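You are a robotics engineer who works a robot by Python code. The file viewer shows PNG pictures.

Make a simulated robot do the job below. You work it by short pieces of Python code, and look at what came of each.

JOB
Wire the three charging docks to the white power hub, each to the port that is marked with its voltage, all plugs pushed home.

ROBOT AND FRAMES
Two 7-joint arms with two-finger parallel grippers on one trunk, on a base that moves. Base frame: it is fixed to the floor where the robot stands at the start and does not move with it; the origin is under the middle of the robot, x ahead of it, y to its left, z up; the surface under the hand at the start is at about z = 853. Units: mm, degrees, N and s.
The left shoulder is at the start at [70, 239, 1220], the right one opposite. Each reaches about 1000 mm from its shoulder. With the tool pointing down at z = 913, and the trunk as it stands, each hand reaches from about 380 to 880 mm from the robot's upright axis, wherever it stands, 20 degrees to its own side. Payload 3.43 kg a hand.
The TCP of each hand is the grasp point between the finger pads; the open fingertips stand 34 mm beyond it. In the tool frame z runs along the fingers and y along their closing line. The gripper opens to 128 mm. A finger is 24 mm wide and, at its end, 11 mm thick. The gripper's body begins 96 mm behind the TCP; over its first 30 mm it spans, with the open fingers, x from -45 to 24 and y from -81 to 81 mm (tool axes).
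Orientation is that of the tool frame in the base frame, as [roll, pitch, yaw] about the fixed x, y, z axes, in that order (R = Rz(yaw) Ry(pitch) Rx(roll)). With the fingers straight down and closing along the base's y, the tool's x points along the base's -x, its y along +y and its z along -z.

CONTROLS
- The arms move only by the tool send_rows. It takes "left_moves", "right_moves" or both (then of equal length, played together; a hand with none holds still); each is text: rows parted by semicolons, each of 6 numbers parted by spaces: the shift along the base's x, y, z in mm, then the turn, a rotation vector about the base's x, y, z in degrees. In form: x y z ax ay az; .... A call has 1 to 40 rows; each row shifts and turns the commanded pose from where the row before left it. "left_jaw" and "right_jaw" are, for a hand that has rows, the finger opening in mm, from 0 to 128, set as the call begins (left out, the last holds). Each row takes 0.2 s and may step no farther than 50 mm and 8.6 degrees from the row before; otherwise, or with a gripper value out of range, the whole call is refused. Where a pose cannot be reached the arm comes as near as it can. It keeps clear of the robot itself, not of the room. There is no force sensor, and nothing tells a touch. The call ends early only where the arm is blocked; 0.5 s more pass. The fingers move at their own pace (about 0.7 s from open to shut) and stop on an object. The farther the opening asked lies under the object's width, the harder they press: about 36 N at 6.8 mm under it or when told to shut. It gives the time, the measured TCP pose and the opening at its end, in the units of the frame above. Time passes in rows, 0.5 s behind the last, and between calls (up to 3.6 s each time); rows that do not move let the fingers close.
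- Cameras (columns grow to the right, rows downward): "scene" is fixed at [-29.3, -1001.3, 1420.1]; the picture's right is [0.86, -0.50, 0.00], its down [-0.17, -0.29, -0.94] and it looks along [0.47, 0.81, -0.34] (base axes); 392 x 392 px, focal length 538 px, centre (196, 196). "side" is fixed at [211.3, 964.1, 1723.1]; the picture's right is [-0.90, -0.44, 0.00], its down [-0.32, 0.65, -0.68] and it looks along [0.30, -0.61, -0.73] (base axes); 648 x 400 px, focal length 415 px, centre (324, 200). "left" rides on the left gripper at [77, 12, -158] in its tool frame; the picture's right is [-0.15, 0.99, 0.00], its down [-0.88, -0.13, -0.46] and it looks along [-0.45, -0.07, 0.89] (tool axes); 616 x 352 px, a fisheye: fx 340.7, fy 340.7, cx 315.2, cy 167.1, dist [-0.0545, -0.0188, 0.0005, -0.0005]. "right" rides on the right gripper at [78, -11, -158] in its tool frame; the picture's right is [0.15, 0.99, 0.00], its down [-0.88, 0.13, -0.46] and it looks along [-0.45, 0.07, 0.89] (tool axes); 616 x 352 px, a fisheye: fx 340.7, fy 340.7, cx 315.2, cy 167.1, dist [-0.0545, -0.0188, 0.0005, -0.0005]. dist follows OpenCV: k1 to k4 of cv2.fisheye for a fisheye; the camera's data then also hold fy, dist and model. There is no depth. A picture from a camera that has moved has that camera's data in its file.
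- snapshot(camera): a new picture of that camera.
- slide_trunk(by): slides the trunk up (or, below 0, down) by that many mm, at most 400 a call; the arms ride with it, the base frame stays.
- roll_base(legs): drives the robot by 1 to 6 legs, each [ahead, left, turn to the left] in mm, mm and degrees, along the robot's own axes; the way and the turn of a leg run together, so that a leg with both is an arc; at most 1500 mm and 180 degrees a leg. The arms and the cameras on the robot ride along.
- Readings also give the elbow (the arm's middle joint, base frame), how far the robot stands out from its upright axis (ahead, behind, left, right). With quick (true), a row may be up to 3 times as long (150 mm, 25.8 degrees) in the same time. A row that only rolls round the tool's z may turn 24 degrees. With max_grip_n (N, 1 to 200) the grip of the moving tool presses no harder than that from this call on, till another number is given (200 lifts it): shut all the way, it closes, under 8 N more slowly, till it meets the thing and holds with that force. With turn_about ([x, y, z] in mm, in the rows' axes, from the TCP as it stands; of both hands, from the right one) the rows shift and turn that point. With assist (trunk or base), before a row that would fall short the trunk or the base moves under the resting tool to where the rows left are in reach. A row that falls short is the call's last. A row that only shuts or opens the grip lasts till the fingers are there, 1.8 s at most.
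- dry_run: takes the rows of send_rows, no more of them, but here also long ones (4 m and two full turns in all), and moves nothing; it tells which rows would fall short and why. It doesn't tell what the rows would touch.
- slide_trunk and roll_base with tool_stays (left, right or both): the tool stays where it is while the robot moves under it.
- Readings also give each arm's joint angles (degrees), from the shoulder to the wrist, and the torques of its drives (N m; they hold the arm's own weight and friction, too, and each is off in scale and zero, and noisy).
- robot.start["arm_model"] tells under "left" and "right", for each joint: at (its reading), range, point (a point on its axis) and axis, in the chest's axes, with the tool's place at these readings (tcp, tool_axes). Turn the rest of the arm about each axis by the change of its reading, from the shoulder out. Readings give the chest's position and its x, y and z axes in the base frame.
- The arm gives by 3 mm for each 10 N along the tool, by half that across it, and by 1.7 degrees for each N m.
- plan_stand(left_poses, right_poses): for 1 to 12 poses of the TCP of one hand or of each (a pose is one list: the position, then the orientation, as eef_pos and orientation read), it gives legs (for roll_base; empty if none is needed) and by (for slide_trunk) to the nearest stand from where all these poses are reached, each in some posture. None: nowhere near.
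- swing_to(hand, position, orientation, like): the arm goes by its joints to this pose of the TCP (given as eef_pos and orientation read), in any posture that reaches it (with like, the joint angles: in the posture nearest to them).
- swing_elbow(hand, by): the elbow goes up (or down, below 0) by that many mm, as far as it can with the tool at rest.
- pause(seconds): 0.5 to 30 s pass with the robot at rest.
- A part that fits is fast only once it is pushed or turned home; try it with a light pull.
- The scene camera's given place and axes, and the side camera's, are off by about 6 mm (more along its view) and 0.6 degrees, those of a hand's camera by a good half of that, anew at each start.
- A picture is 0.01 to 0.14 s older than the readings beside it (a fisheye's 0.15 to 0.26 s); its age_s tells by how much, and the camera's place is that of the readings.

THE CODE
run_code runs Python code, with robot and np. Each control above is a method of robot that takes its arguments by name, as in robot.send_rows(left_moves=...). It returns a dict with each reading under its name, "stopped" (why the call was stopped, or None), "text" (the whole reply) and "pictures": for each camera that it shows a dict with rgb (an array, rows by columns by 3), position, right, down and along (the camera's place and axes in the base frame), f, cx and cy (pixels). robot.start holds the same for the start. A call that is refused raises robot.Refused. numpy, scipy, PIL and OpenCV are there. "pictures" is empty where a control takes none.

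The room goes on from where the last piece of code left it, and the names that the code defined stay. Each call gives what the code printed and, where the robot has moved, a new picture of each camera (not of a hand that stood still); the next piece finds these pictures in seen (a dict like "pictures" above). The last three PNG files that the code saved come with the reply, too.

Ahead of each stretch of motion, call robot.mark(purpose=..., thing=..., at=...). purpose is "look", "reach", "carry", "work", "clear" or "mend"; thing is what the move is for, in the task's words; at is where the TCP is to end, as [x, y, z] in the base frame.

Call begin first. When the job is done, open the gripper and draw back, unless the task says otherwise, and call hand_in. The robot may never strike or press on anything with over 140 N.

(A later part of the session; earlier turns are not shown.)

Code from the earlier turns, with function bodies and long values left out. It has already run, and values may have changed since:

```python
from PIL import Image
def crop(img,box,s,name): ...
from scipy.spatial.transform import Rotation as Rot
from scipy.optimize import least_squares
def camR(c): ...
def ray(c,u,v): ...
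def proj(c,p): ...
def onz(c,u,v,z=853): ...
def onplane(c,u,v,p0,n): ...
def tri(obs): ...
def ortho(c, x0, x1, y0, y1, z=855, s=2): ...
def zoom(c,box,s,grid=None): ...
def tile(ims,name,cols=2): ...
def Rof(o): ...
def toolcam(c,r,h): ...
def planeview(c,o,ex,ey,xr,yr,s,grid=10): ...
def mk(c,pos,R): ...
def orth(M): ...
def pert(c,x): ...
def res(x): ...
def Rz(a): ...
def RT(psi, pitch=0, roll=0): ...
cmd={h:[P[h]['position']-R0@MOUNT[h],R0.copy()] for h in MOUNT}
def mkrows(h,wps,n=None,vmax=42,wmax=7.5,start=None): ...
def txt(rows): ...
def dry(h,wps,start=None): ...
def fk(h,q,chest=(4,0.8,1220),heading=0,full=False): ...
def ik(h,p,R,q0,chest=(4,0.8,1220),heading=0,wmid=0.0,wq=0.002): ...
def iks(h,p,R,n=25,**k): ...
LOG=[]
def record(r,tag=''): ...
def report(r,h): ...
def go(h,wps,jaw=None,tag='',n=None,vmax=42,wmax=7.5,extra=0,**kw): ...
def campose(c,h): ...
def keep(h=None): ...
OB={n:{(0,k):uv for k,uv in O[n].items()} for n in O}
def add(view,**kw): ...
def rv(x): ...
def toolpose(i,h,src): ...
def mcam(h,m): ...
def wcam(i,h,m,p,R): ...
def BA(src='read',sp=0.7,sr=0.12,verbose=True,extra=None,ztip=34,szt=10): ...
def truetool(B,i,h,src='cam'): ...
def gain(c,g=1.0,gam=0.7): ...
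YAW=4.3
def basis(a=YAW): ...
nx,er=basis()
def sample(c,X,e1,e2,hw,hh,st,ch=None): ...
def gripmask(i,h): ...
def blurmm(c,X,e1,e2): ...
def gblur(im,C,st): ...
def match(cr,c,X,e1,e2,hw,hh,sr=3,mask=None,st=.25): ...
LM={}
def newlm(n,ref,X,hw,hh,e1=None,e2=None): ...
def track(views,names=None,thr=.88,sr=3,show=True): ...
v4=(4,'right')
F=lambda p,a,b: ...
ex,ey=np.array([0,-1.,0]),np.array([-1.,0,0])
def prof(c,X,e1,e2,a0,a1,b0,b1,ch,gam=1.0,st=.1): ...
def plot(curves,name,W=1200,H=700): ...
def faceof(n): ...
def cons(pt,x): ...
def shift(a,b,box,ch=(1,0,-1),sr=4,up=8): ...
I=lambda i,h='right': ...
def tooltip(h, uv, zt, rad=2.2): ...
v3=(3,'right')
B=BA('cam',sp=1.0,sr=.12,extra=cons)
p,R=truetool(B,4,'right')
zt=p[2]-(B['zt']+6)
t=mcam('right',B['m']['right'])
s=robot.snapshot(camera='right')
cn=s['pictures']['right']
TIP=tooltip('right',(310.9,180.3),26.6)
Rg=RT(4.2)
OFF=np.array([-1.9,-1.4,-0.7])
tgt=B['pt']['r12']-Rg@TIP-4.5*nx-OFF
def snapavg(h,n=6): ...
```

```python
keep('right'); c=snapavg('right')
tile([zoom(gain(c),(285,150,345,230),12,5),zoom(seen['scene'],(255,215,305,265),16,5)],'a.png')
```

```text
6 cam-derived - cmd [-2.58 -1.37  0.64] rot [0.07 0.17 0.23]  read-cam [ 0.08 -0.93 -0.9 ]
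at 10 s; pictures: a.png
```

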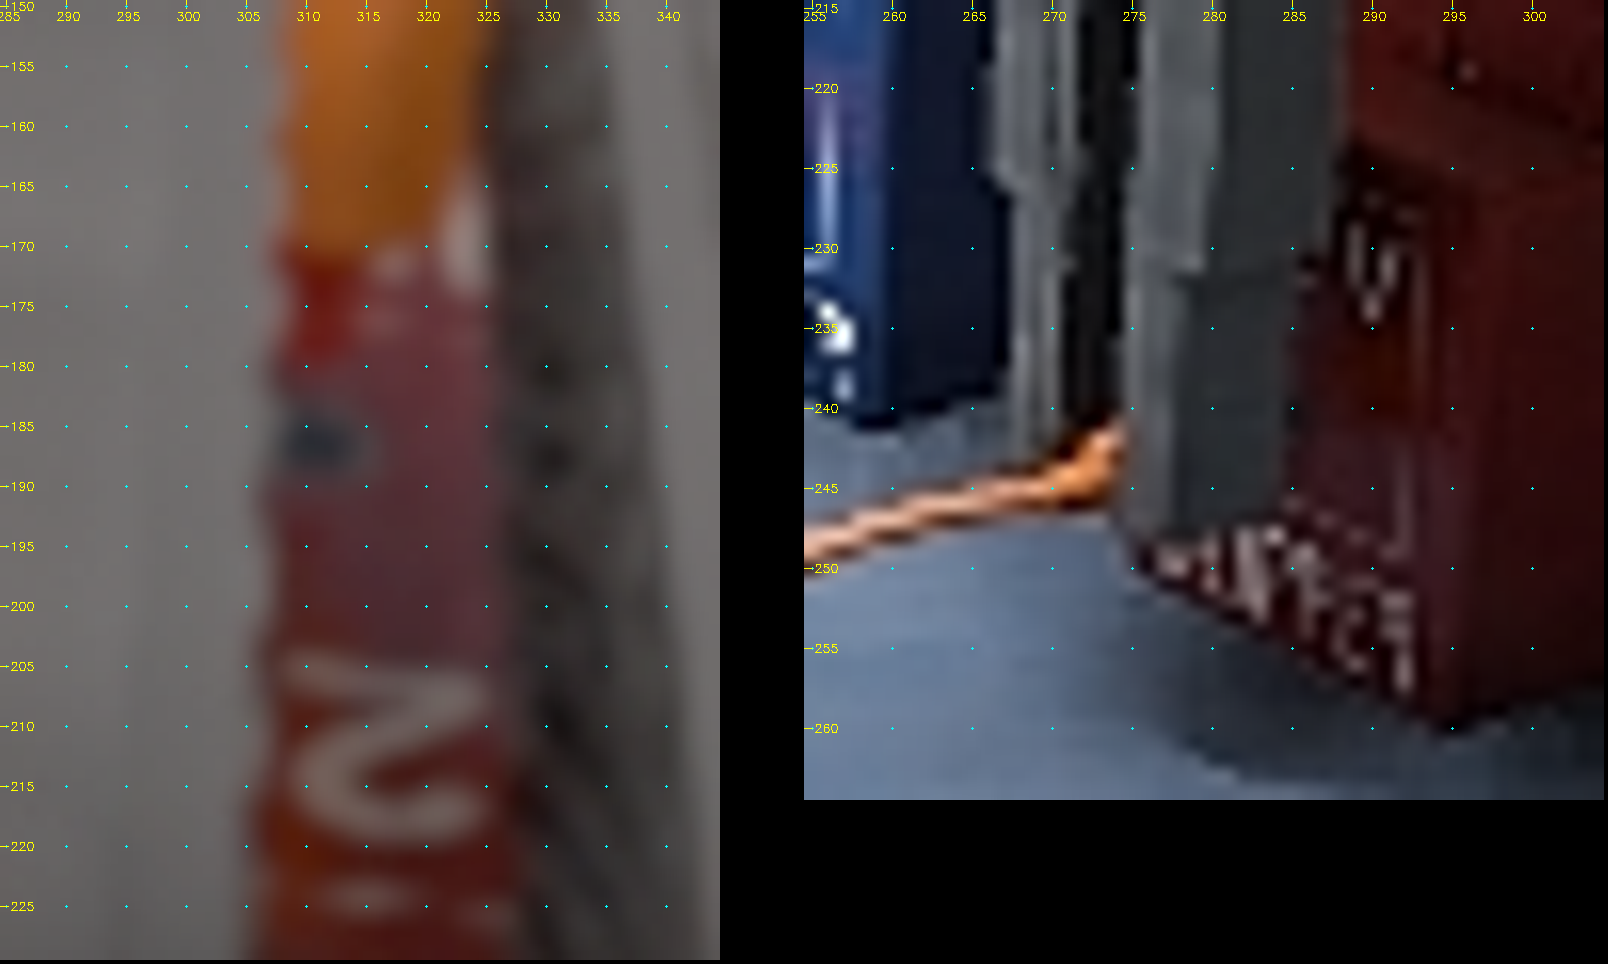

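```python
def pnp(i,h,sp=1.5,sr=.15,show=True):
    v=(i,h); p0,Rr=toolpose(i,h,'cam'); ns=[n for n in OB if v in OB[n] and n in B['pt']]
    pts=np.array([B['pt'][n] for n in ns]); uv=np.array([OB[n][v] for n in ns])
    f=lambda d:np.r_[((proj(wcam(i,h,B['m'][h],p0+d[:3],rv(d[3:])@Rr),pts)-uv)/.3).ravel(),d[:3]/sp,d[3:]/sr]
    s=least_squares(f,np.zeros(6),loss='soft_l1'); d=s.x; B['d'][v]=d; B['cs'][v]=wcam(i,h,B['m'][h],p0+d[:3],rv(d[3:])@Rr)
    if show: print('pnp',v,len(ns),'d',d,'+-',np.sqrt(np.diag(np.linalg.inv(s.jac.T@s.jac))),'rms px',.3*np.sqrt(np.mean(s.fun[:-6]**2)))
def addview(i,h,show=False):
    v=(i,h); B['d'][v]=np.zeros(6); B['cs'][v]=wcam(i,h,B['m'][h],*toolpose(i,h,'cam'))
    track([v],sr=6,show=False,thr=.92); pnp(i,h,show=False)
    for n in LM:
        if LM[n][0]!=v: OB[n].pop(v,None)
    track([v],sr=2.5,show=show); pnp(i,h)
def rel(i,h,port,tip):
    p,R=truetool(B,i,h); d=B['pt'][port]-(p+R@tip)
    print('port - tip: ahead %.2f right %.2f up %.2f'%(d@nx,d@er,d[2]),' tool rot err',np.degrees(Rot.from_matrix(R@RT(YAW).T).as_rotvec()),'true-cmd',p-LOG[i]['cmd'][h][0],'port px',proj(B['cs'][(i,h)],B['pt'][port]))
    return d
addview(6,'right',True); rel(6,'right','r12',TIP)
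OB['r12'][(6,'right')]=(311.0,186.3)
B=BA('cam',sp=1.0,sr=.12,extra=cons,verbose=False); rel(6,'right','r12',TIP)
p,R=truetool(B,4,'right'); print('axis tool z',p[2]-(B['zt']+6))
print(shift(I(5),I(6),(312,116,328,132)),shift(I(5),I(6),(310,160,320,176),ch=(0,1,-1)))
```

```text
b_5 [(6, 'r', 0.9, [-0.2, -0.2])]
b_V [(6, 'r', 0.98, [0.0, -0.1])]
b_ER [(6, 'r', 0.94, [0.2, -0.1])]
b_MM [(6, 'r', 0.92, [0.3, 0.3])]
k9 [(6, 'r', 0.93, [-0.0, 0.2])]
k_9 [(6, 'r', 0.99, [-0.1, 0.1])]
k_V [(6, 'r', 0.98, [-0.0, -0.2])]
k_MA [(6, 'r', 0.94, [-0.2, -0.2])]
k_ER [(6, 'r', 0.96, [0.2, 0.2])]
h5 [(6, 'r', 1.0, [-1.0, 0.4])]
h12 [(6, 'r', 0.99, [-0.8, 0.2])]
O1r [(6, 'r', 0.98, [-0.5, -0.2])]
pnp (6, 'right') 11 d [-1.1   0.56 -0.5  -0.14 -0.05 -0.16] +- [0.13 0.24 0.17 0.09 0.12 0.06] rms px 0.20315895471657355
port - tip: ahead 6.29 right 0.72 up -0.78  tool rot err [-0.07  0.12 -0.03] true-cmd [-3.68 -0.81  0.13] port px [308.38 186.48]
cam cost 55.814520251683014 n 519 table,halfw,ztip,dgap [854.84  11.1   30.32   0.42] +- [1.81 0.17 1.95 0.26]
 mount left [-3.8   0.69  0.47  0.03  0.15 -0.4 ] +- [0.78 0.8  1.84 0.19 0.19 0.16]
 mount right [-3.1  -0.42  3.51  0.06 -0.37 -0.12] +- [0.66 0.49 1.77 0.13 0.14 0.12]
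port - tip: ahead 5.97 right -0.28 up -0.58  tool rot err [0.1  0.18 0.1 ] true-cmd [-3.21 -1.43 -0.04] port px [310.03 186.38]
axis tool z 26.64117067774282
(np.float64(0.0), np.float64(0.125), 0.996) (np.float64(0.375), np.float64(0.5), 0.994)
at 10 s; pictures: none, as the robot has not moved
```

```python
p0=cmd['right'][0].copy(); corr=-0.3*er+np.array([0,0,-0.45])
robot.mark(purpose='work',thing='orange plug into the 12 V dock',at=(p0+corr+16*nx).tolist())
r=go('right',[(p0+corr+3*nx,),(p0+corr+9*nx,)],n=3,extra=1,tag='o2_in1')
```

```text
right t 11.4 stopped None | cmd [ 716.35 -136.92  921.11] read-cmd [-6.15 -0.38  0.39] rot [0.07 0.41 0.2 ] gap 10.9
   q [86.6, 23.7, -94.2, 75.0, -91.4, 83.7, -132.8] tau [30.67, 1.54, 8.63, -2.27, -1.03, -1.17, -0.22] chest [3.7, 0.6, 1223.6]
at 11 s; pictures: scene, right, side
```

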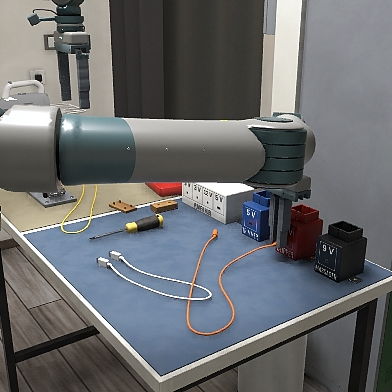

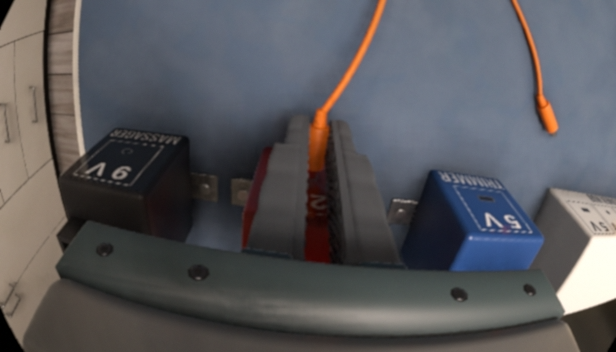

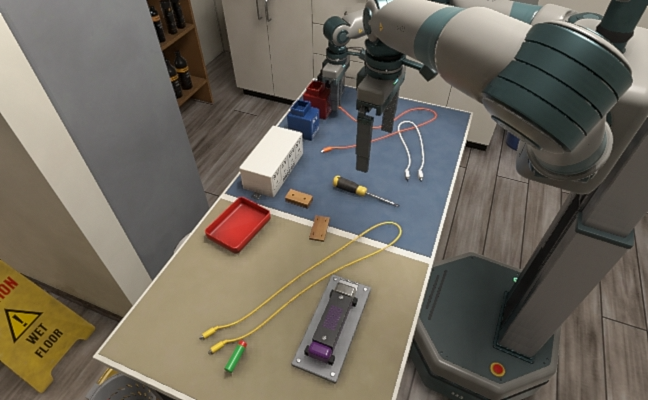

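```python
keep('right'); c=snapavg('right'); addview(7,'right'); rel(7,'right','r12',TIP)
tile([zoom(gain(LOG[i]['pics']['right']),(295,105,340,210),9,5) for i in(6,7)],'a.png')
print(shift(I(6),I(7),(312,116,328,132)))
```

```text
7 cam-derived - cmd [-5.76  0.04 -0.05] rot [0.08 0.43 0.27]  read-cam [-0.38 -0.42  0.44]
pnp (7, 'right') 9 d [ 0.58 -1.38  0.5  -0.04 -0.19 -0.02] +- [0.14 0.22 0.16 0.09 0.16 0.05] rms px 0.10058910716070961
port - tip: ahead -1.04 right 0.26 up -0.59  tool rot err [0.04 0.24 0.15] true-cmd [-5.18 -1.33  0.45] port px [310.8 176.5]
(np.float64(0.0), np.float64(0.0), 0.998)
at 11 s; pictures: a.png
```

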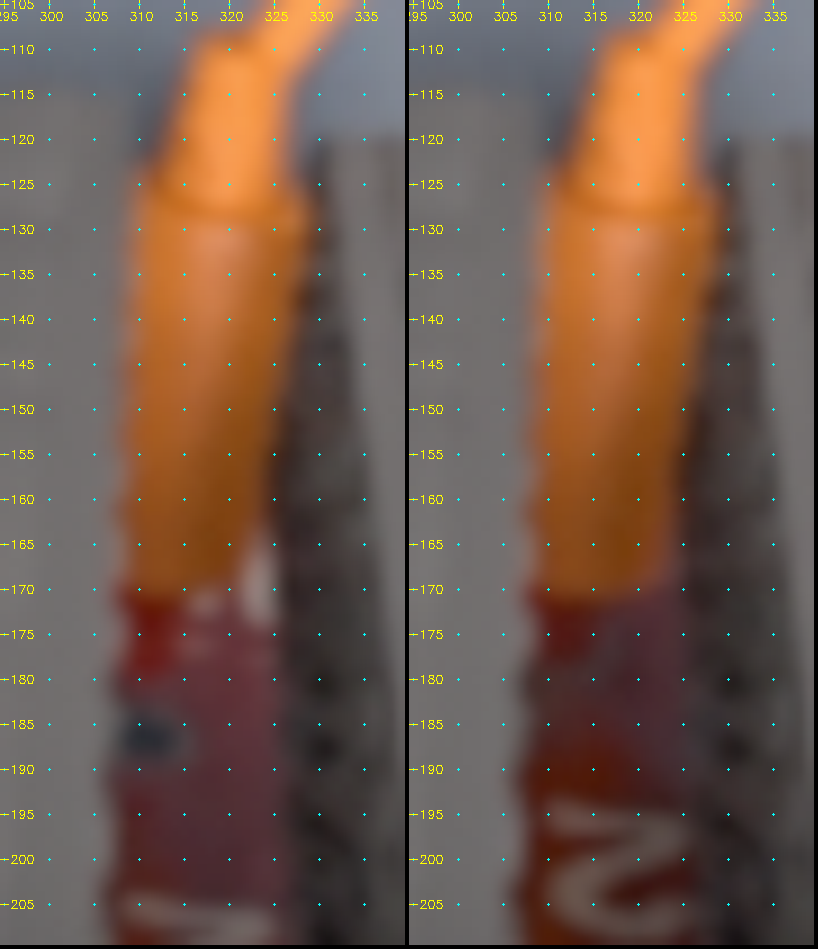

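```python
p0=cmd['right'][0].copy()
r=go('right',[(p0+3*nx+[0,0,-0.5],)],n=2,extra=1,tag='o2_in2')
c=snapavg('right'); i=len(LOG)-1; addview(i,'right'); rel(i,'right','r12',TIP)
tile([zoom(gain(LOG[k]['pics']['right']),(295,105,340,210),9,5) for k in(i-1,i)],'a.png')
print(shift(I(6),I(i),(312,116,328,132)))
```

```text
right t 12.0 stopped None | cmd [ 719.34 -136.7   920.61] read-cmd [-5.34 -1.6   0.99] rot [0.07 0.41 0.2 ] gap 10.9
   q [86.5, 23.3, -94.2, 74.1, -91.2, 83.9, -133.5] tau [30.05, 1.55, 8.96, -3.5, -1.62, -1.88, -0.2] chest [3.8, 1.7, 1224.7]
pnp (8, 'right') 11 d [ 0.49 -0.   -0.4  -0.07 -0.11 -0.06] +- [0.13 0.23 0.15 0.1  0.13 0.06] rms px 0.1407510262492174
port - tip: ahead -3.07 right 0.20 up -0.54  tool rot err [0.06 0.45 0.15] true-cmd [-6.04 -1.48  0.99] port px [311.37 173.64]
(np.float64(0.125), np.float64(0.0), 0.998)
at 12 s; pictures: scene, side, a.png
```

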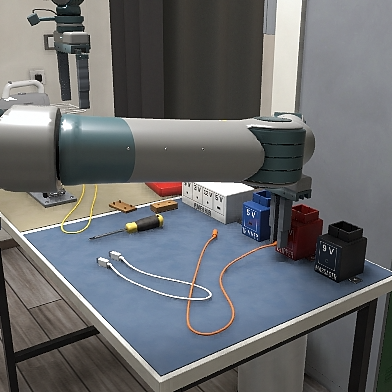

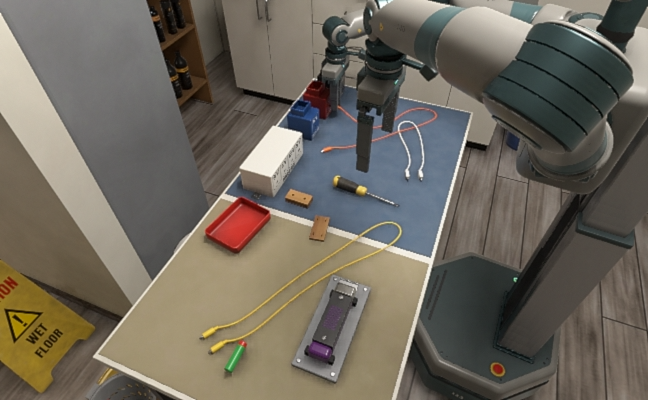

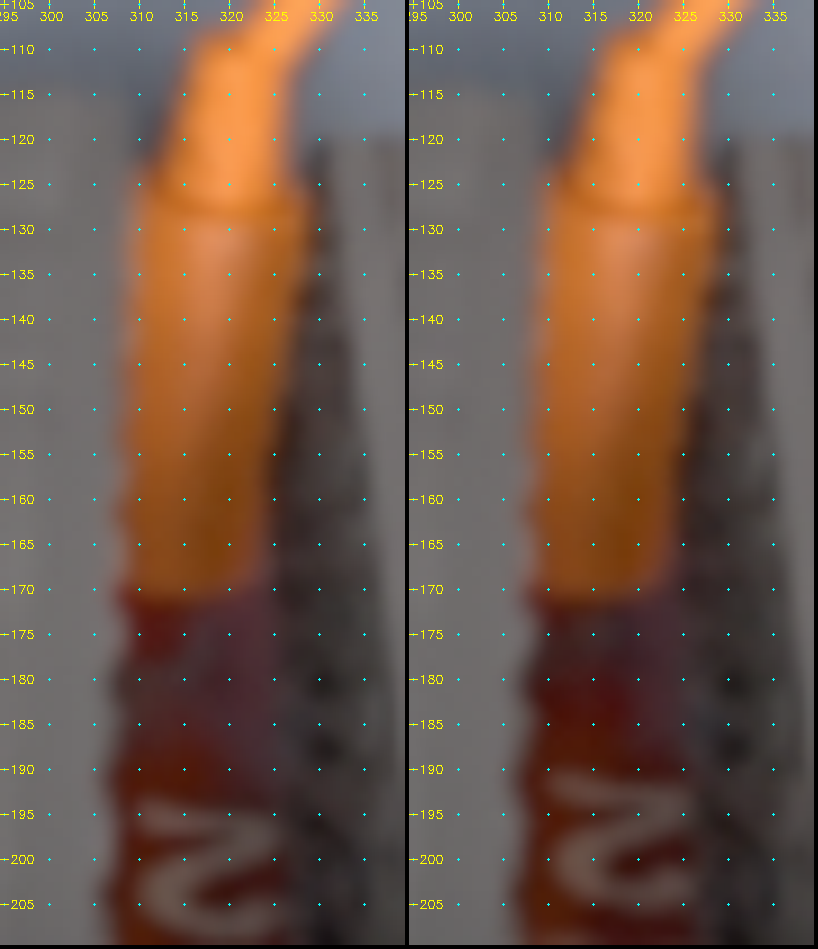

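```python
def step(h,d,port,tip,n=3,tag='',box=None,**kw):
    r=go(h,[(cmd[h][0]+d,)],n=n,extra=1,tag=tag,**kw)
    c=snapavg(h); i=len(LOG)-1; addview(i,h); rel(i,h,port,tip)
    tile([zoom(gain(LOG[k]['pics'][h]),box or (295,105,340,210),9,5) for k in(i-1,i)],'a.png'); return i
i=step('right',8*nx+[0,0,0.7],'r12',TIP,n=4,tag='o2_in3'); print(shift(I(6),I(i),(312,116,328,132)))
```

```text
right t 13.1 stopped None | cmd [ 727.32 -136.1   921.31] read-cmd [-9.02 -2.4   0.49] rot [0.01 1.2  0.3 ] gap 10.9
   q [86.4, 22.2, -94.1, 71.3, -90.5, 84.4, -135.2] tau [33.21, 2.56, 10.37, -5.0, -3.29, -3.77, -0.26] chest [1.2, 1.8, 1222.8]
pnp (9, 'right') 10 d [ 1.1  -0.54 -0.3  -0.09 -0.23  0.01] +- [0.14 0.23 0.16 0.1  0.16 0.05] rms px 0.5711092509535246
port - tip: ahead -8.45 right 0.45 up -0.71  tool rot err [-0.01  0.93  0.13] true-cmd [-8.45 -1.38  0.7 ] port px [312.26 165.61]
(np.float64(0.125), np.float64(-0.125), 0.998)
at 13 s; pictures: scene, right, side, a.png
```

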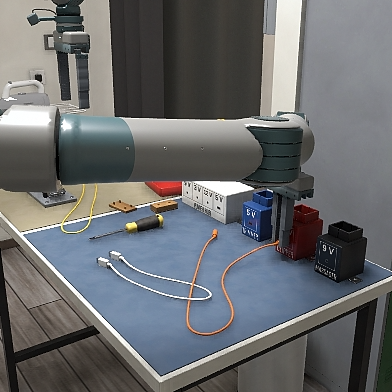

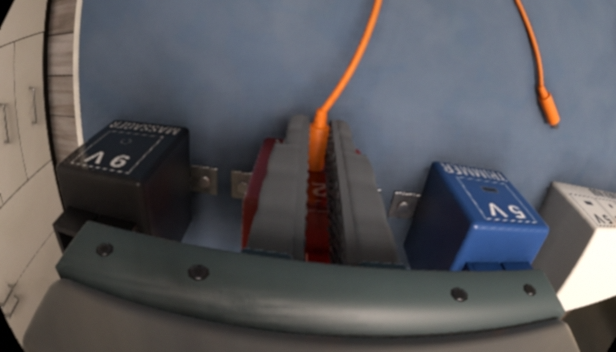

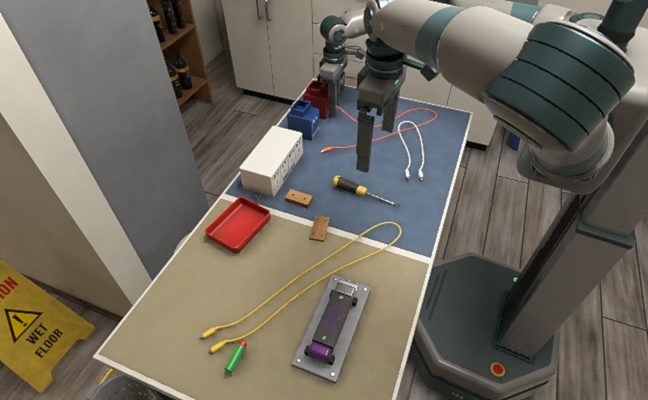

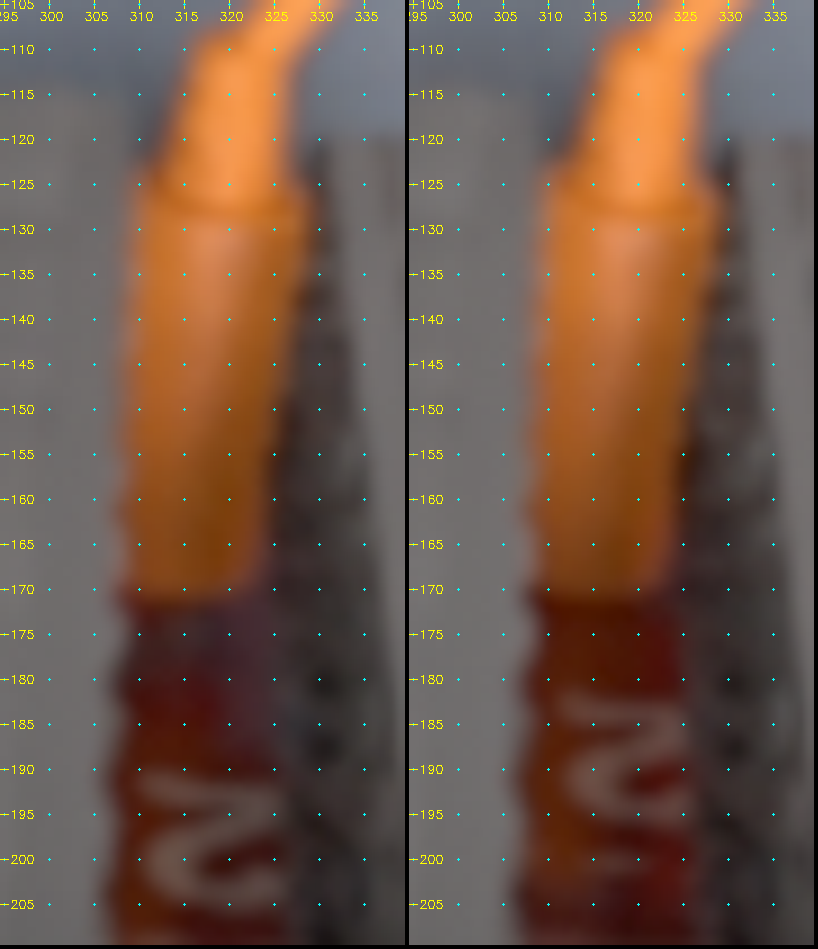

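```python
i=step('right',2.5*nx,'r12',TIP,n=2,tag='o2_in4'); print(shift(I(6),I(i),(312,116,328,132)),shift(I(i-1),I(i),(312,178,326,200),ch=(.3,.5,.2)))
```

```text
right t 13.8 stopped None | cmd [ 729.81 -135.91  921.31] read-cmd [-11.41  -2.49   0.59] rot [-0.01  1.4   0.3 ] gap 10.9
   q [86.3, 21.9, -94.1, 70.7, -90.4, 84.6, -135.6] tau [33.57, 1.96, 10.49, -7.07, -4.21, -4.86, -0.29] chest [1.8, 0.4, 1223.9]
pnp (10, 'right') 9 d [ 0.2  -0.26  0.5  -0.03 -0.13  0.03] +- [0.13 0.21 0.16 0.09 0.14 0.05] rms px 0.11398700735591603
port - tip: ahead -8.50 right 0.44 up -0.61  tool rot err [-0.06  1.27  0.16] true-cmd [-10.73  -1.56   0.75] port px [312.3  165.57]
(np.float64(0.125), np.float64(0.0), 0.998) (np.float64(0.0), np.float64(-0.25), 0.989)
at 14 s; pictures: scene, side, a.png
```

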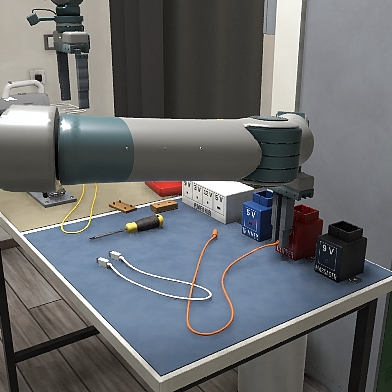

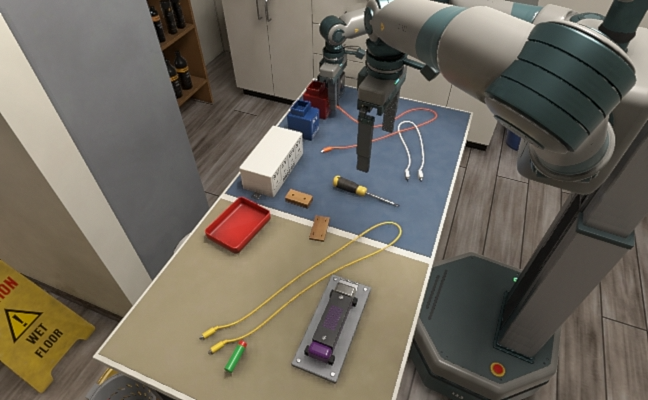

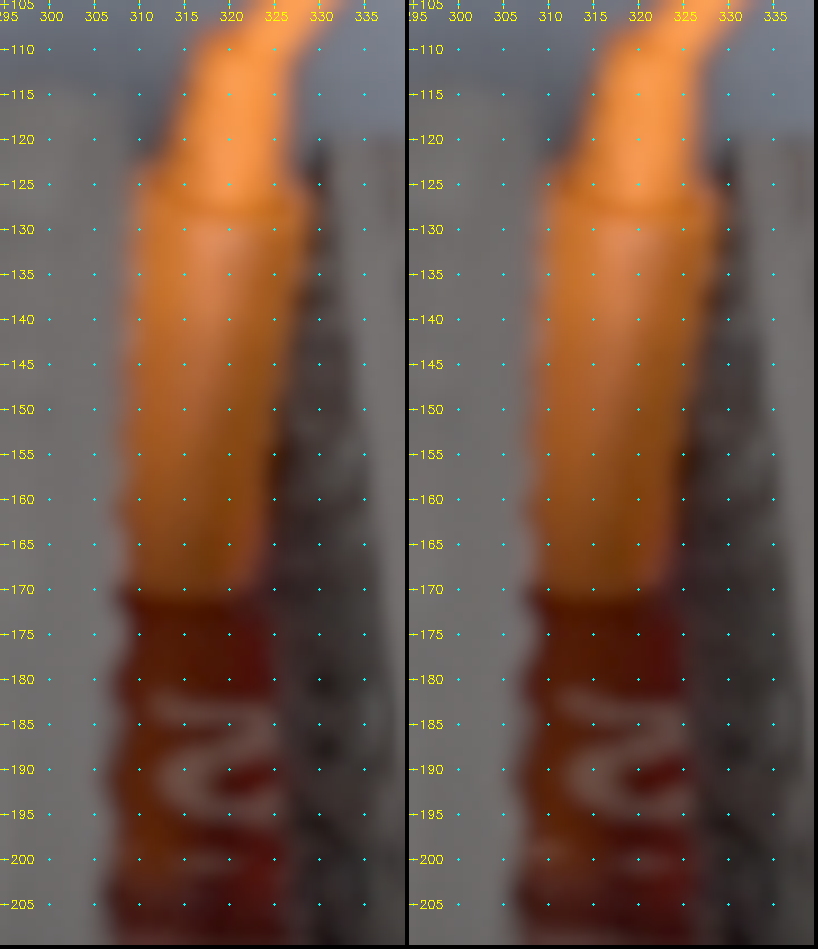

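```python
i=step('right',-8.7*nx+[0,0,0.3],'r12',TIP,n=3,tag='o2_pull'); print(shift(I(6),I(i),(312,116,328,132)),shift(I(i-1),I(i),(312,178,326,200),ch=(.3,.5,.2)))
```

```text
right t 14.8 stopped None | cmd [ 721.13 -136.56  921.61] read-cmd [-3.23 -1.84 -0.01] rot [0.06 0.51 0.2 ] gap 10.9
   q [86.5, 22.8, -94.1, 72.9, -91.2, 83.9, -134.1] tau [29.69, 1.7, 8.74, -2.24, -1.25, -1.66, -0.25] chest [4.3, 0.8, 1223.5]
pnp (11, 'right') 9 d [ 0.41  0.81 -0.58  0.11  0.06 -0.1 ] +- [0.13 0.22 0.15 0.09 0.12 0.05] rms px 0.08178784966143333
port - tip: ahead -8.50 right 0.45 up -0.61  tool rot err [-0.06  0.49  0.04] true-cmd [-2.43 -0.84  0.09] port px [312.25 165.65]
(np.float64(0.25), np.float64(-0.125), 0.998) (np.float64(-0.125), np.float64(0.375), 0.978)
at 15 s; pictures: scene, side, a.png
```

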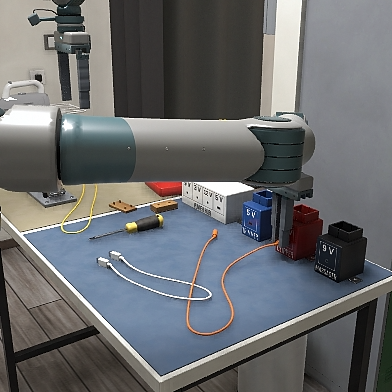

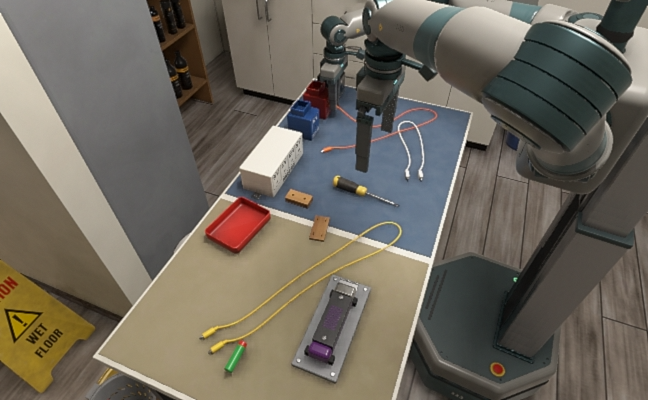

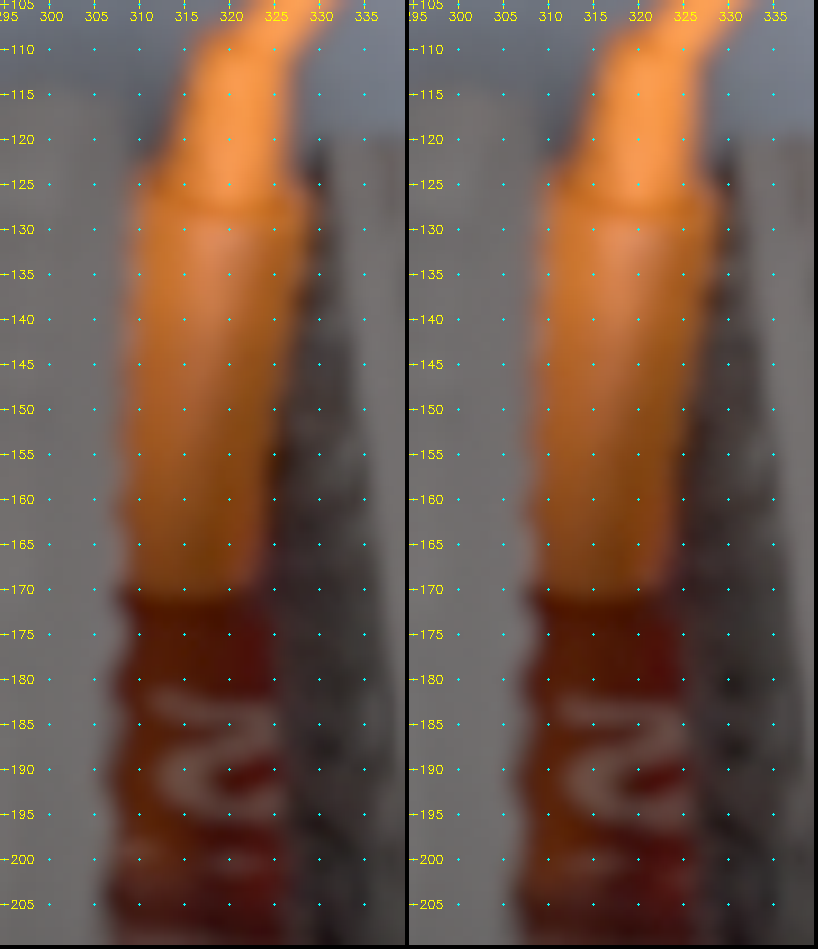

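```python
i=step('right',-4.2*nx,'r12',TIP,n=2,tag='o2_pull2'); print(shift(I(6),I(i),(312,116,328,132)),shift(I(i-1),I(i),(312,178,326,200),ch=(.3,.5,.2)))
```

```text
right t 15.4 stopped None | cmd [ 716.95 -136.88  921.61] read-cmd [ 0.15  0.38 -2.11] rot [ 0.13 -0.39  0.2 ] gap 10.9
   q [86.6, 23.5, -94.1, 74.6, -92.0, 83.3, -133.0] tau [26.88, 1.74, 6.49, 0.36, 0.81, 0.74, -0.2] chest [4.8, 1.4, 1223.6]
pnp (12, 'right') 9 d [ 0.37  0.44 -0.15 -0.07  0.04  0.1 ] +- [0.12 0.22 0.15 0.09 0.12 0.05] rms px 0.08397878362890247
port - tip: ahead -8.40 right 0.38 up -0.69  tool rot err [ 0.08 -0.27  0.11] true-cmd [ 1.31 -0.7  -0.2 ] port px [312.36 165.82]
(np.float64(0.125), np.float64(0.125), 0.998) (np.float64(-0.125), np.float64(0.875), 0.973)
at 15 s; pictures: scene, side, a.png
```

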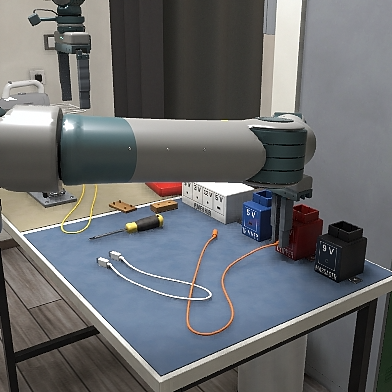

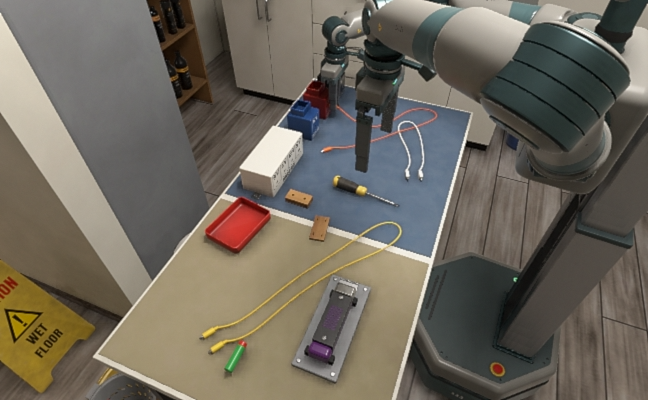

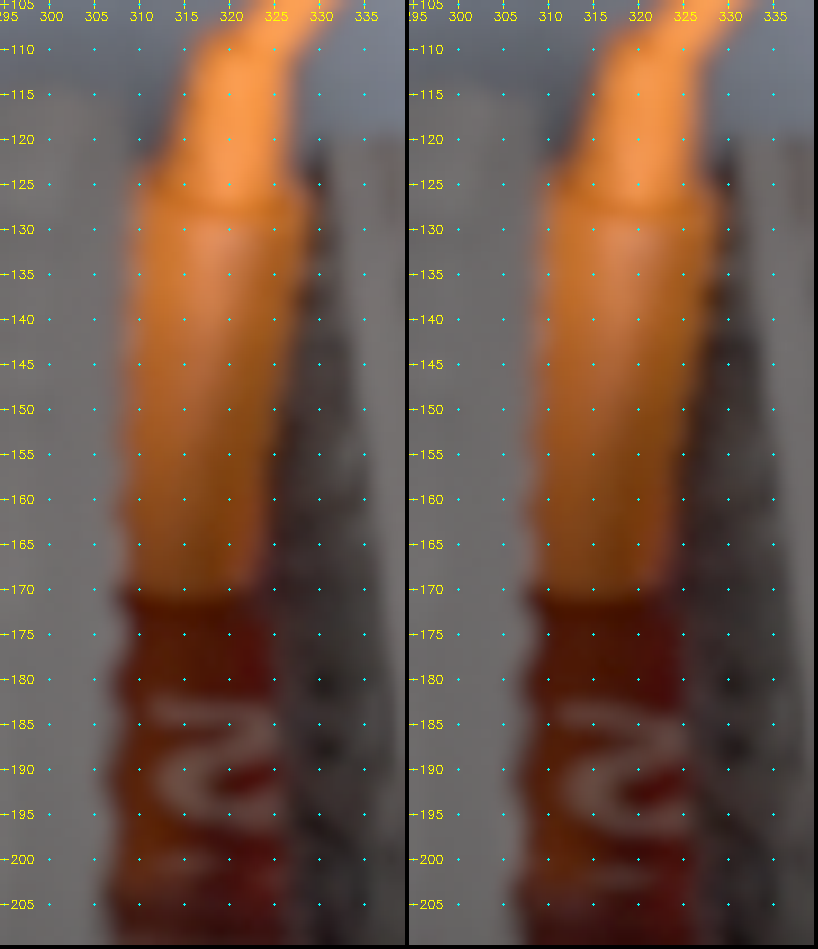

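```python
p0=cmd['right'][0].copy()
robot.mark(purpose='clear',thing='orange plug in the 12 V dock',at=(p0-6*nx+[0,0,35]).tolist())
r=robot.send_rows(right_moves='0 0 0 0 0 0',right_jaw=28); print(r['right_finger_gap'],r['time_s'])
robot.mark(purpose='reach',thing='other orange plug, for the hub 12 V port',at=[657,42,888])
r=go('right',[(p0-6*nx+[0,0,30],),([680,-60,965],RT(22)),([658,36,935],RT(50)),([657.2,42.3,912],RT(52.5))],extra=1,tag='o1_hover')
```

```text
27.8 16.2
right t 18.5 stopped None | cmd [657.2  42.3 912. ] read-cmd [-2.2 -2.2  0.7] rot [ 0.12  0.16 -0.1 ] gap 27.8
   q [85.5, 7.2, -94.4, 75.1, -93.0, 83.8, -164.1] tau [28.68, 0.79, 8.38, -0.22, -0.19, -0.59, -0.2] chest [5.7, 1.7, 1223.7]
at 19 s; pictures: scene, right, side
```

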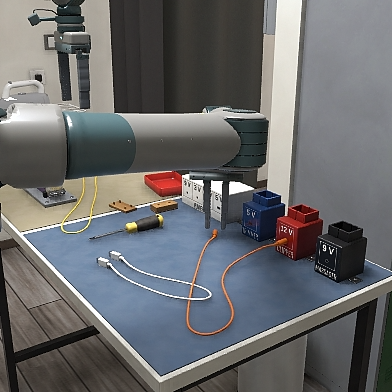

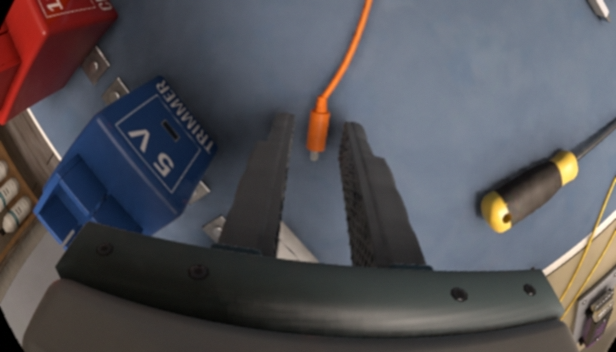

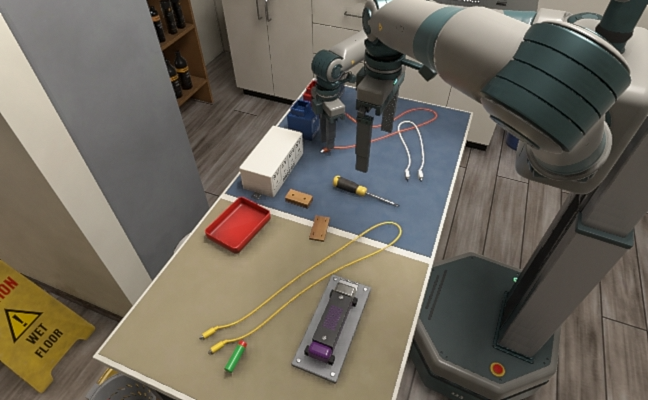

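```python
keep('right'); c=snapavg('right'); i=len(LOG)-1; addview(i,'right',True)
p,R=truetool(B,i,'right'); print('true-cmd',p-cmd['right'][0])
tile([zoom(gain(c),(285,90,350,190),9,5),zoom(seen['scene'],(255,215,305,265),16,5)],'a.png')
```

```text
13 cam-derived - cmd [-1.16 -2.17  1.9 ] rot [ 0.27  0.19 -0.16]  read-cam [-1.04 -0.03 -1.2 ]
b_5 [(13, 'r', 0.94, [-0.2, -0.0])]
b_V [(13, 'r', 0.99, [0.0, 0.1])]
b_ER [(13, 'r', 0.98, [0.0, 0.0])]
b_MM [(13, 'r', 0.96, [-0.0, 0.1])]
bLTR [(13, 'r', 0.98, [0.2, 0.2])]
s1 [(13, 'r', 0.96, [0.1, 0.0])]
s2 [(13, 'r', 0.94, [-0.5, 0.1])]
O1r [(13, 'r', 0.92, [-0.7, 1.0])]
pnp (13, 'right') 8 d [ 1.   -1.27 -0.84 -0.41  0.03 -0.26] +- [0.42 0.17 0.59 0.15 0.12 0.11] rms px 0.2493100588467248
true-cmd [-0.16 -3.44  1.07]
at 19 s; pictures: a.png
```

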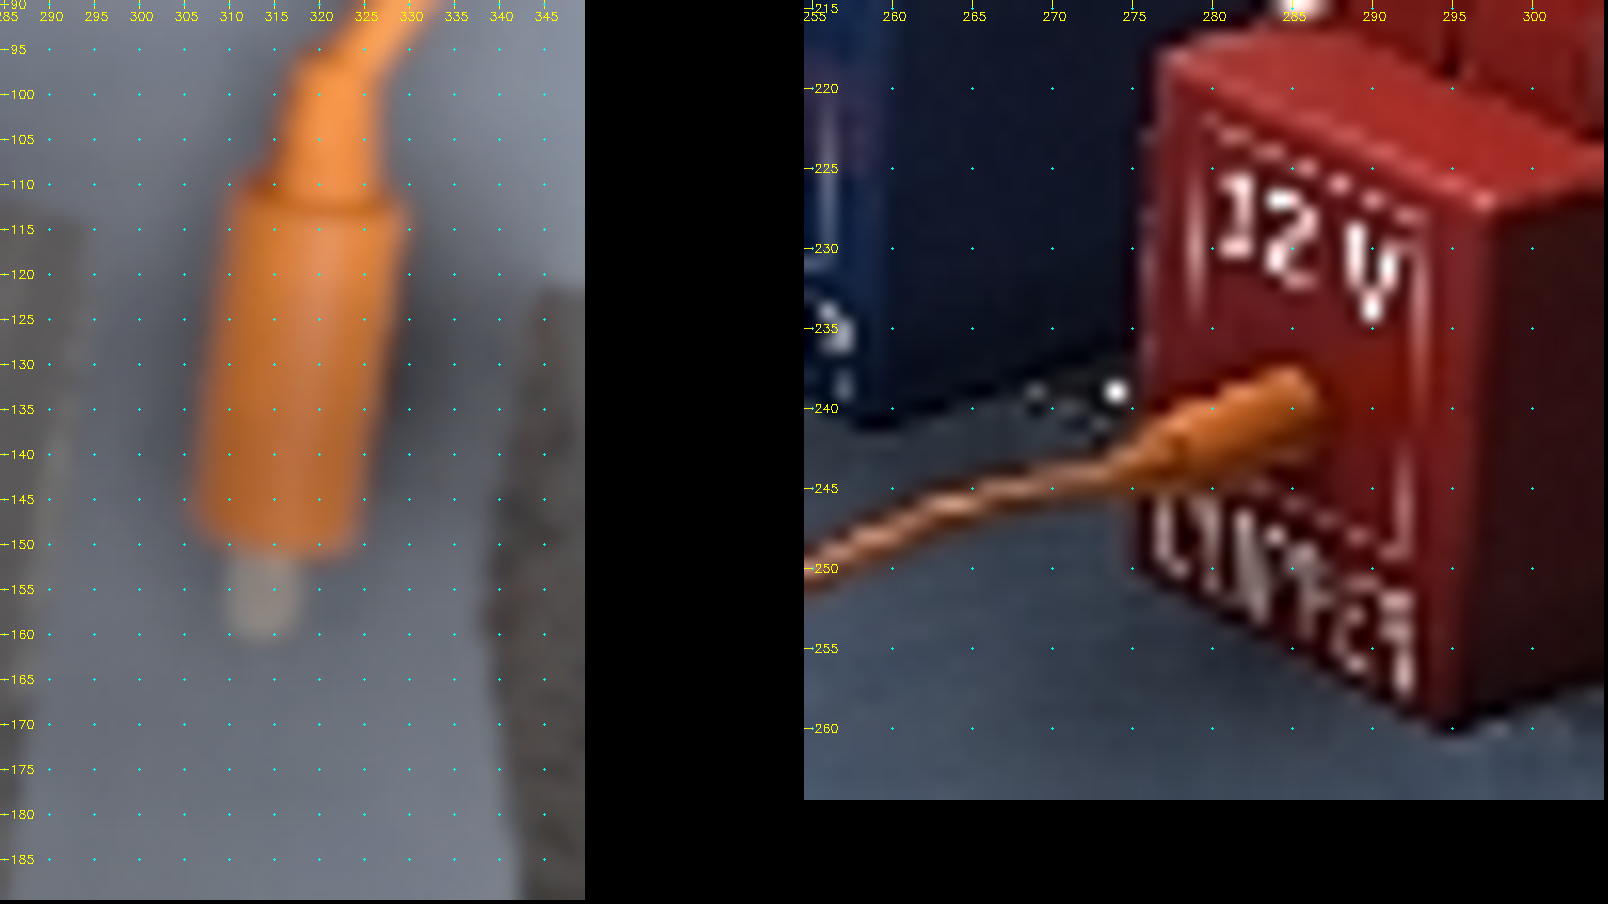

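```python
for v in list(OB['O1r']):
    if v[0]>4: OB['O1r'].pop(v)
LM.pop('O1r')
def blob(c,uv,r=4,sign=-1,ch=(.3,.5,.2)):
    g=c['rgb'].astype(float)@np.array(ch); u,v=uv
    for _ in range(4):
        Y,X=np.mgrid[int(round(v))-r-1:int(round(v))+r+2,int(round(u))-r-1:int(round(u))+r+2]; m=(X-u)**2+(Y-v)**2<=r*r; a=sign*g[Y,X]
        w=np.clip(a-(a[m].max()+np.percentile(a[m],25))/2,0,None)*m; u,v=(w*X).sum()/w.sum(),(w*Y).sum()/w.sum()
    return (u,v)
def addblob(i,h,n,r=4):
    v=(i,h); pr_=proj(B['cs'][v],B['pt'][n]); OB[n][v]=blob(LOG[i]['pics'][h],pr_,r); print(n,pr_,np.round(OB[n][v],1))
addblob(13,'right','sdh',5); pnp(13,'right')
p,R=truetool(B,13,'right'); print('true-cmd',p-cmd['right'][0]); cc=B['cs'][(13,'right')]; za=B['zt']+6
for nm,uv,z in [('rear rim',(320.3,112.7),za+6),('front rim',(315,151.6),za+5.7),('axis a',(319.4,118),za),('axis b',(315.5,145),za),('tip',(313.4,161),za+2.2)]:
    w=onz(cc,*uv,z); print(nm,w,R.T@(w-p))
```

```text
sdh [507.05 218.32] [506.5 217.9]
pnp (13, 'right') 8 d [ 0.64 -1.24 -0.29 -0.35  0.01 -0.28] +- [0.22 0.13 0.26 0.11 0.12 0.07] rms px 0.18270162032818918
true-cmd [-0.53 -3.41  1.62]
rear rim [650.48  32.35 866.84] [ 8.81  0.78 46.81]
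front rim [666.51  54.07 866.54] [-18.17   1.49  47.02]
axis a [653.62  36.99 860.84] [ 3.21  1.14 52.79]
axis b [665.14  52.31 860.84] [-15.96   1.48  52.73]
tip [671.66  61.   863.04] [-26.82   1.68  50.5 ]
at 19 s; pictures: none, as the robot has not moved
```

```python
tgt=cmd['right'][0]+cmd['right'][1]@np.array([0.3,1.1,0]); tgt[2]=887.6
robot.mark(purpose='reach',thing='other orange plug, for the hub 12 V port',at=tgt.tolist())
r=go('right',[(tgt,)],vmax=12,tag='o1_down')
r=go('right',[(tgt,)],jaw=0,n=1,tag='o1_grip')
c=snapavg('right'); i=len(LOG)-1; addview(i,'right'); addblob(i,'right','sdh',5); pnp(i,'right')
p,R=truetool(B,i,'right'); print(i,'true-cmd',p-cmd['right'][0],'axis tool z',p[2]-(B['zt']+6))
tile([zoom(gain(LOG[k]['pics']['right']),(298,100,340,190),10,5) for k in(4,i)],'a.png')
```

```text
right t 20.1 stopped None | cmd [656.14  42.73 887.6 ] read-cmd [-4.34 -2.73  1.2 ] rot [ 0.14  0.02 -0.3 ] gap 27.8
   q [83.7, 7.0, -95.4, 74.8, -94.5, 82.1, -163.9] tau [28.74, 0.11, 8.41, -0.05, -0.17, -0.48, -0.17] chest [5.5, 1.7, 1223.7]
right t 20.9 stopped None | cmd [656.14  42.73 887.6 ] read-cmd [-4.54 -2.73  1.  ] rot [ 0.06  0.08 -0.3 ] gap 11.0
   q [83.7, 7.0, -95.4, 74.8, -94.4, 82.2, -163.9] tau [28.13, 0.93, 8.67, -0.2, -0.23, -0.55, -0.21] chest [5.5, 1.7, 1223.7]
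pnp (15, 'right') 7 d [ 2.29 -1.01 -0.39 -0.01 -0.13  0.03] +- [0.51 0.19 0.55 0.11 0.15 0.12] rms px 0.22302306058379645
sdh [516.66 240.05] [518.4 238.8]
pnp (15, 'right') 8 d [ 3.12 -0.67 -0.96  0.01 -0.09 -0.21] +- [0.22 0.12 0.24 0.09 0.14 0.07] rms px 0.2671639675415239
15 true-cmd [-0.9  -3.06 -0.04] axis tool z 26.719496750153553
at 21 s; pictures: scene, right, side, a.png
```

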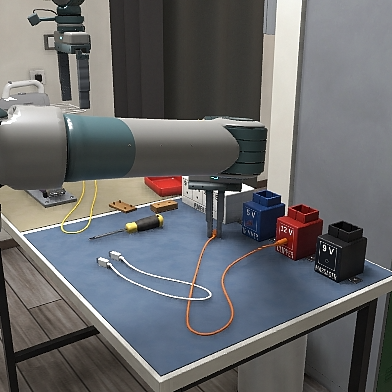

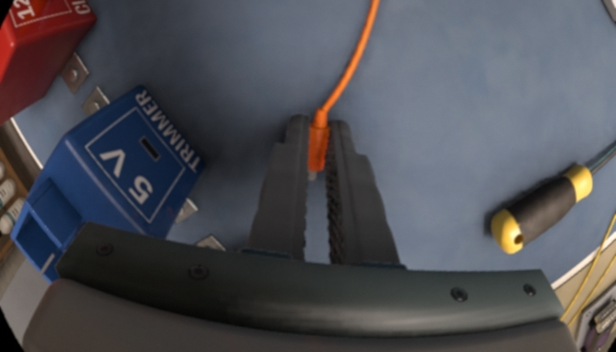

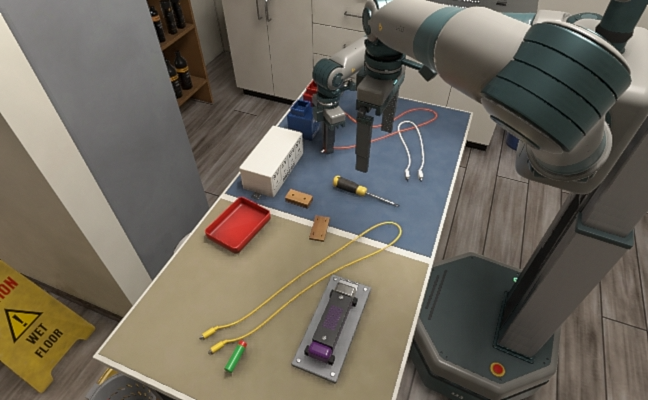

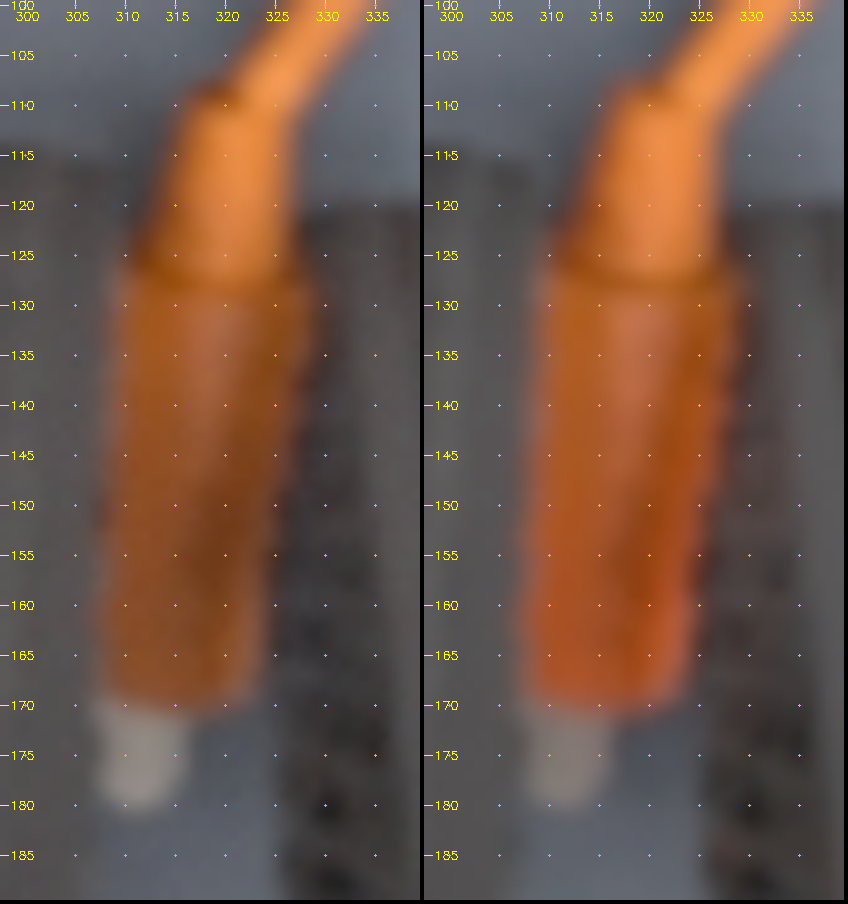

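```python
TIP2=tooltip('right',(310.9,180.6),27.2)+[0,-0.25,0]; print(TIP2)
Rg=RT(4.2); OFF=np.array([-1.5,-2.0,0.2])
tgt=B['pt']['h12']-Rg@TIP2-6*nx-OFF; print(tgt)
robot.mark(purpose='carry',thing='orange plug to the hub 12 V port',at=tgt.tolist())
p0=cmd['right'][0].copy()
r=go('right',[(p0+[0,4,28],RT(50)),([652,120,926],RT(16)),(tgt-14*nx+[0,-3,1],Rg),(tgt,)],vmax=36,extra=1,tag='o1_pre')
c=snapavg('right'); i=len(LOG)-1; addview(i,'right',True); rel(i,'right','h12',TIP2)
Image.fromarray(zoom(gain(c),(170,90,520,270),4,10)).save('a.png')
Image.fromarray(zoom(gain(c),(285,150,345,230),12,5)).save('b.png')
```

```text
[-27.6    0.18  27.2 ]
[681.51 167.61 920.63]
right t 23.3 stopped None | cmd [681.51 167.61 920.63] read-cmd [-4.81 -4.01  0.67] rot [ 0.11 -0.09 -0.1 ] gap 11.0
   q [85.2, -12.4, -93.0, 48.1, -92.3, 85.3, -123.4] tau [28.45, 0.02, 7.11, -1.02, 0.02, -0.52, -0.2] chest [5.5, 2.2, 1223.7]
r_IP [(16, 'r', 0.91, [-1.4, 0.8])]
b_5 [(16, 'r', 0.9, [-0.5, -0.2])]
b_V [(16, 'r', 0.97, [-0.1, 0.0])]
b_ER [(16, 'r', 0.94, [-0.2, 0.1])]
b_MM [(16, 'r', 0.94, [0.1, 0.4])]
bLTR [(16, 'r', 0.89, [0.0, 0.5])]
h5 [(16, 'r', 0.98, [-0.1, 0.1])]
pnp (16, 'right') 7 d [-1.64 -0.04  0.78 -0.13 -0.04  0.01] +- [0.4  0.24 0.6  0.15 0.13 0.1 ] rms px 0.2235609591406925
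port - tip: ahead 9.47 right -2.29 up -1.04  tool rot err [-0.14  0.03 -0.12] true-cmd [-4.77 -4.46  1.26] port px [312.07 191.37]
at 23 s; pictures: scene, right, side, a.png, b.png
```

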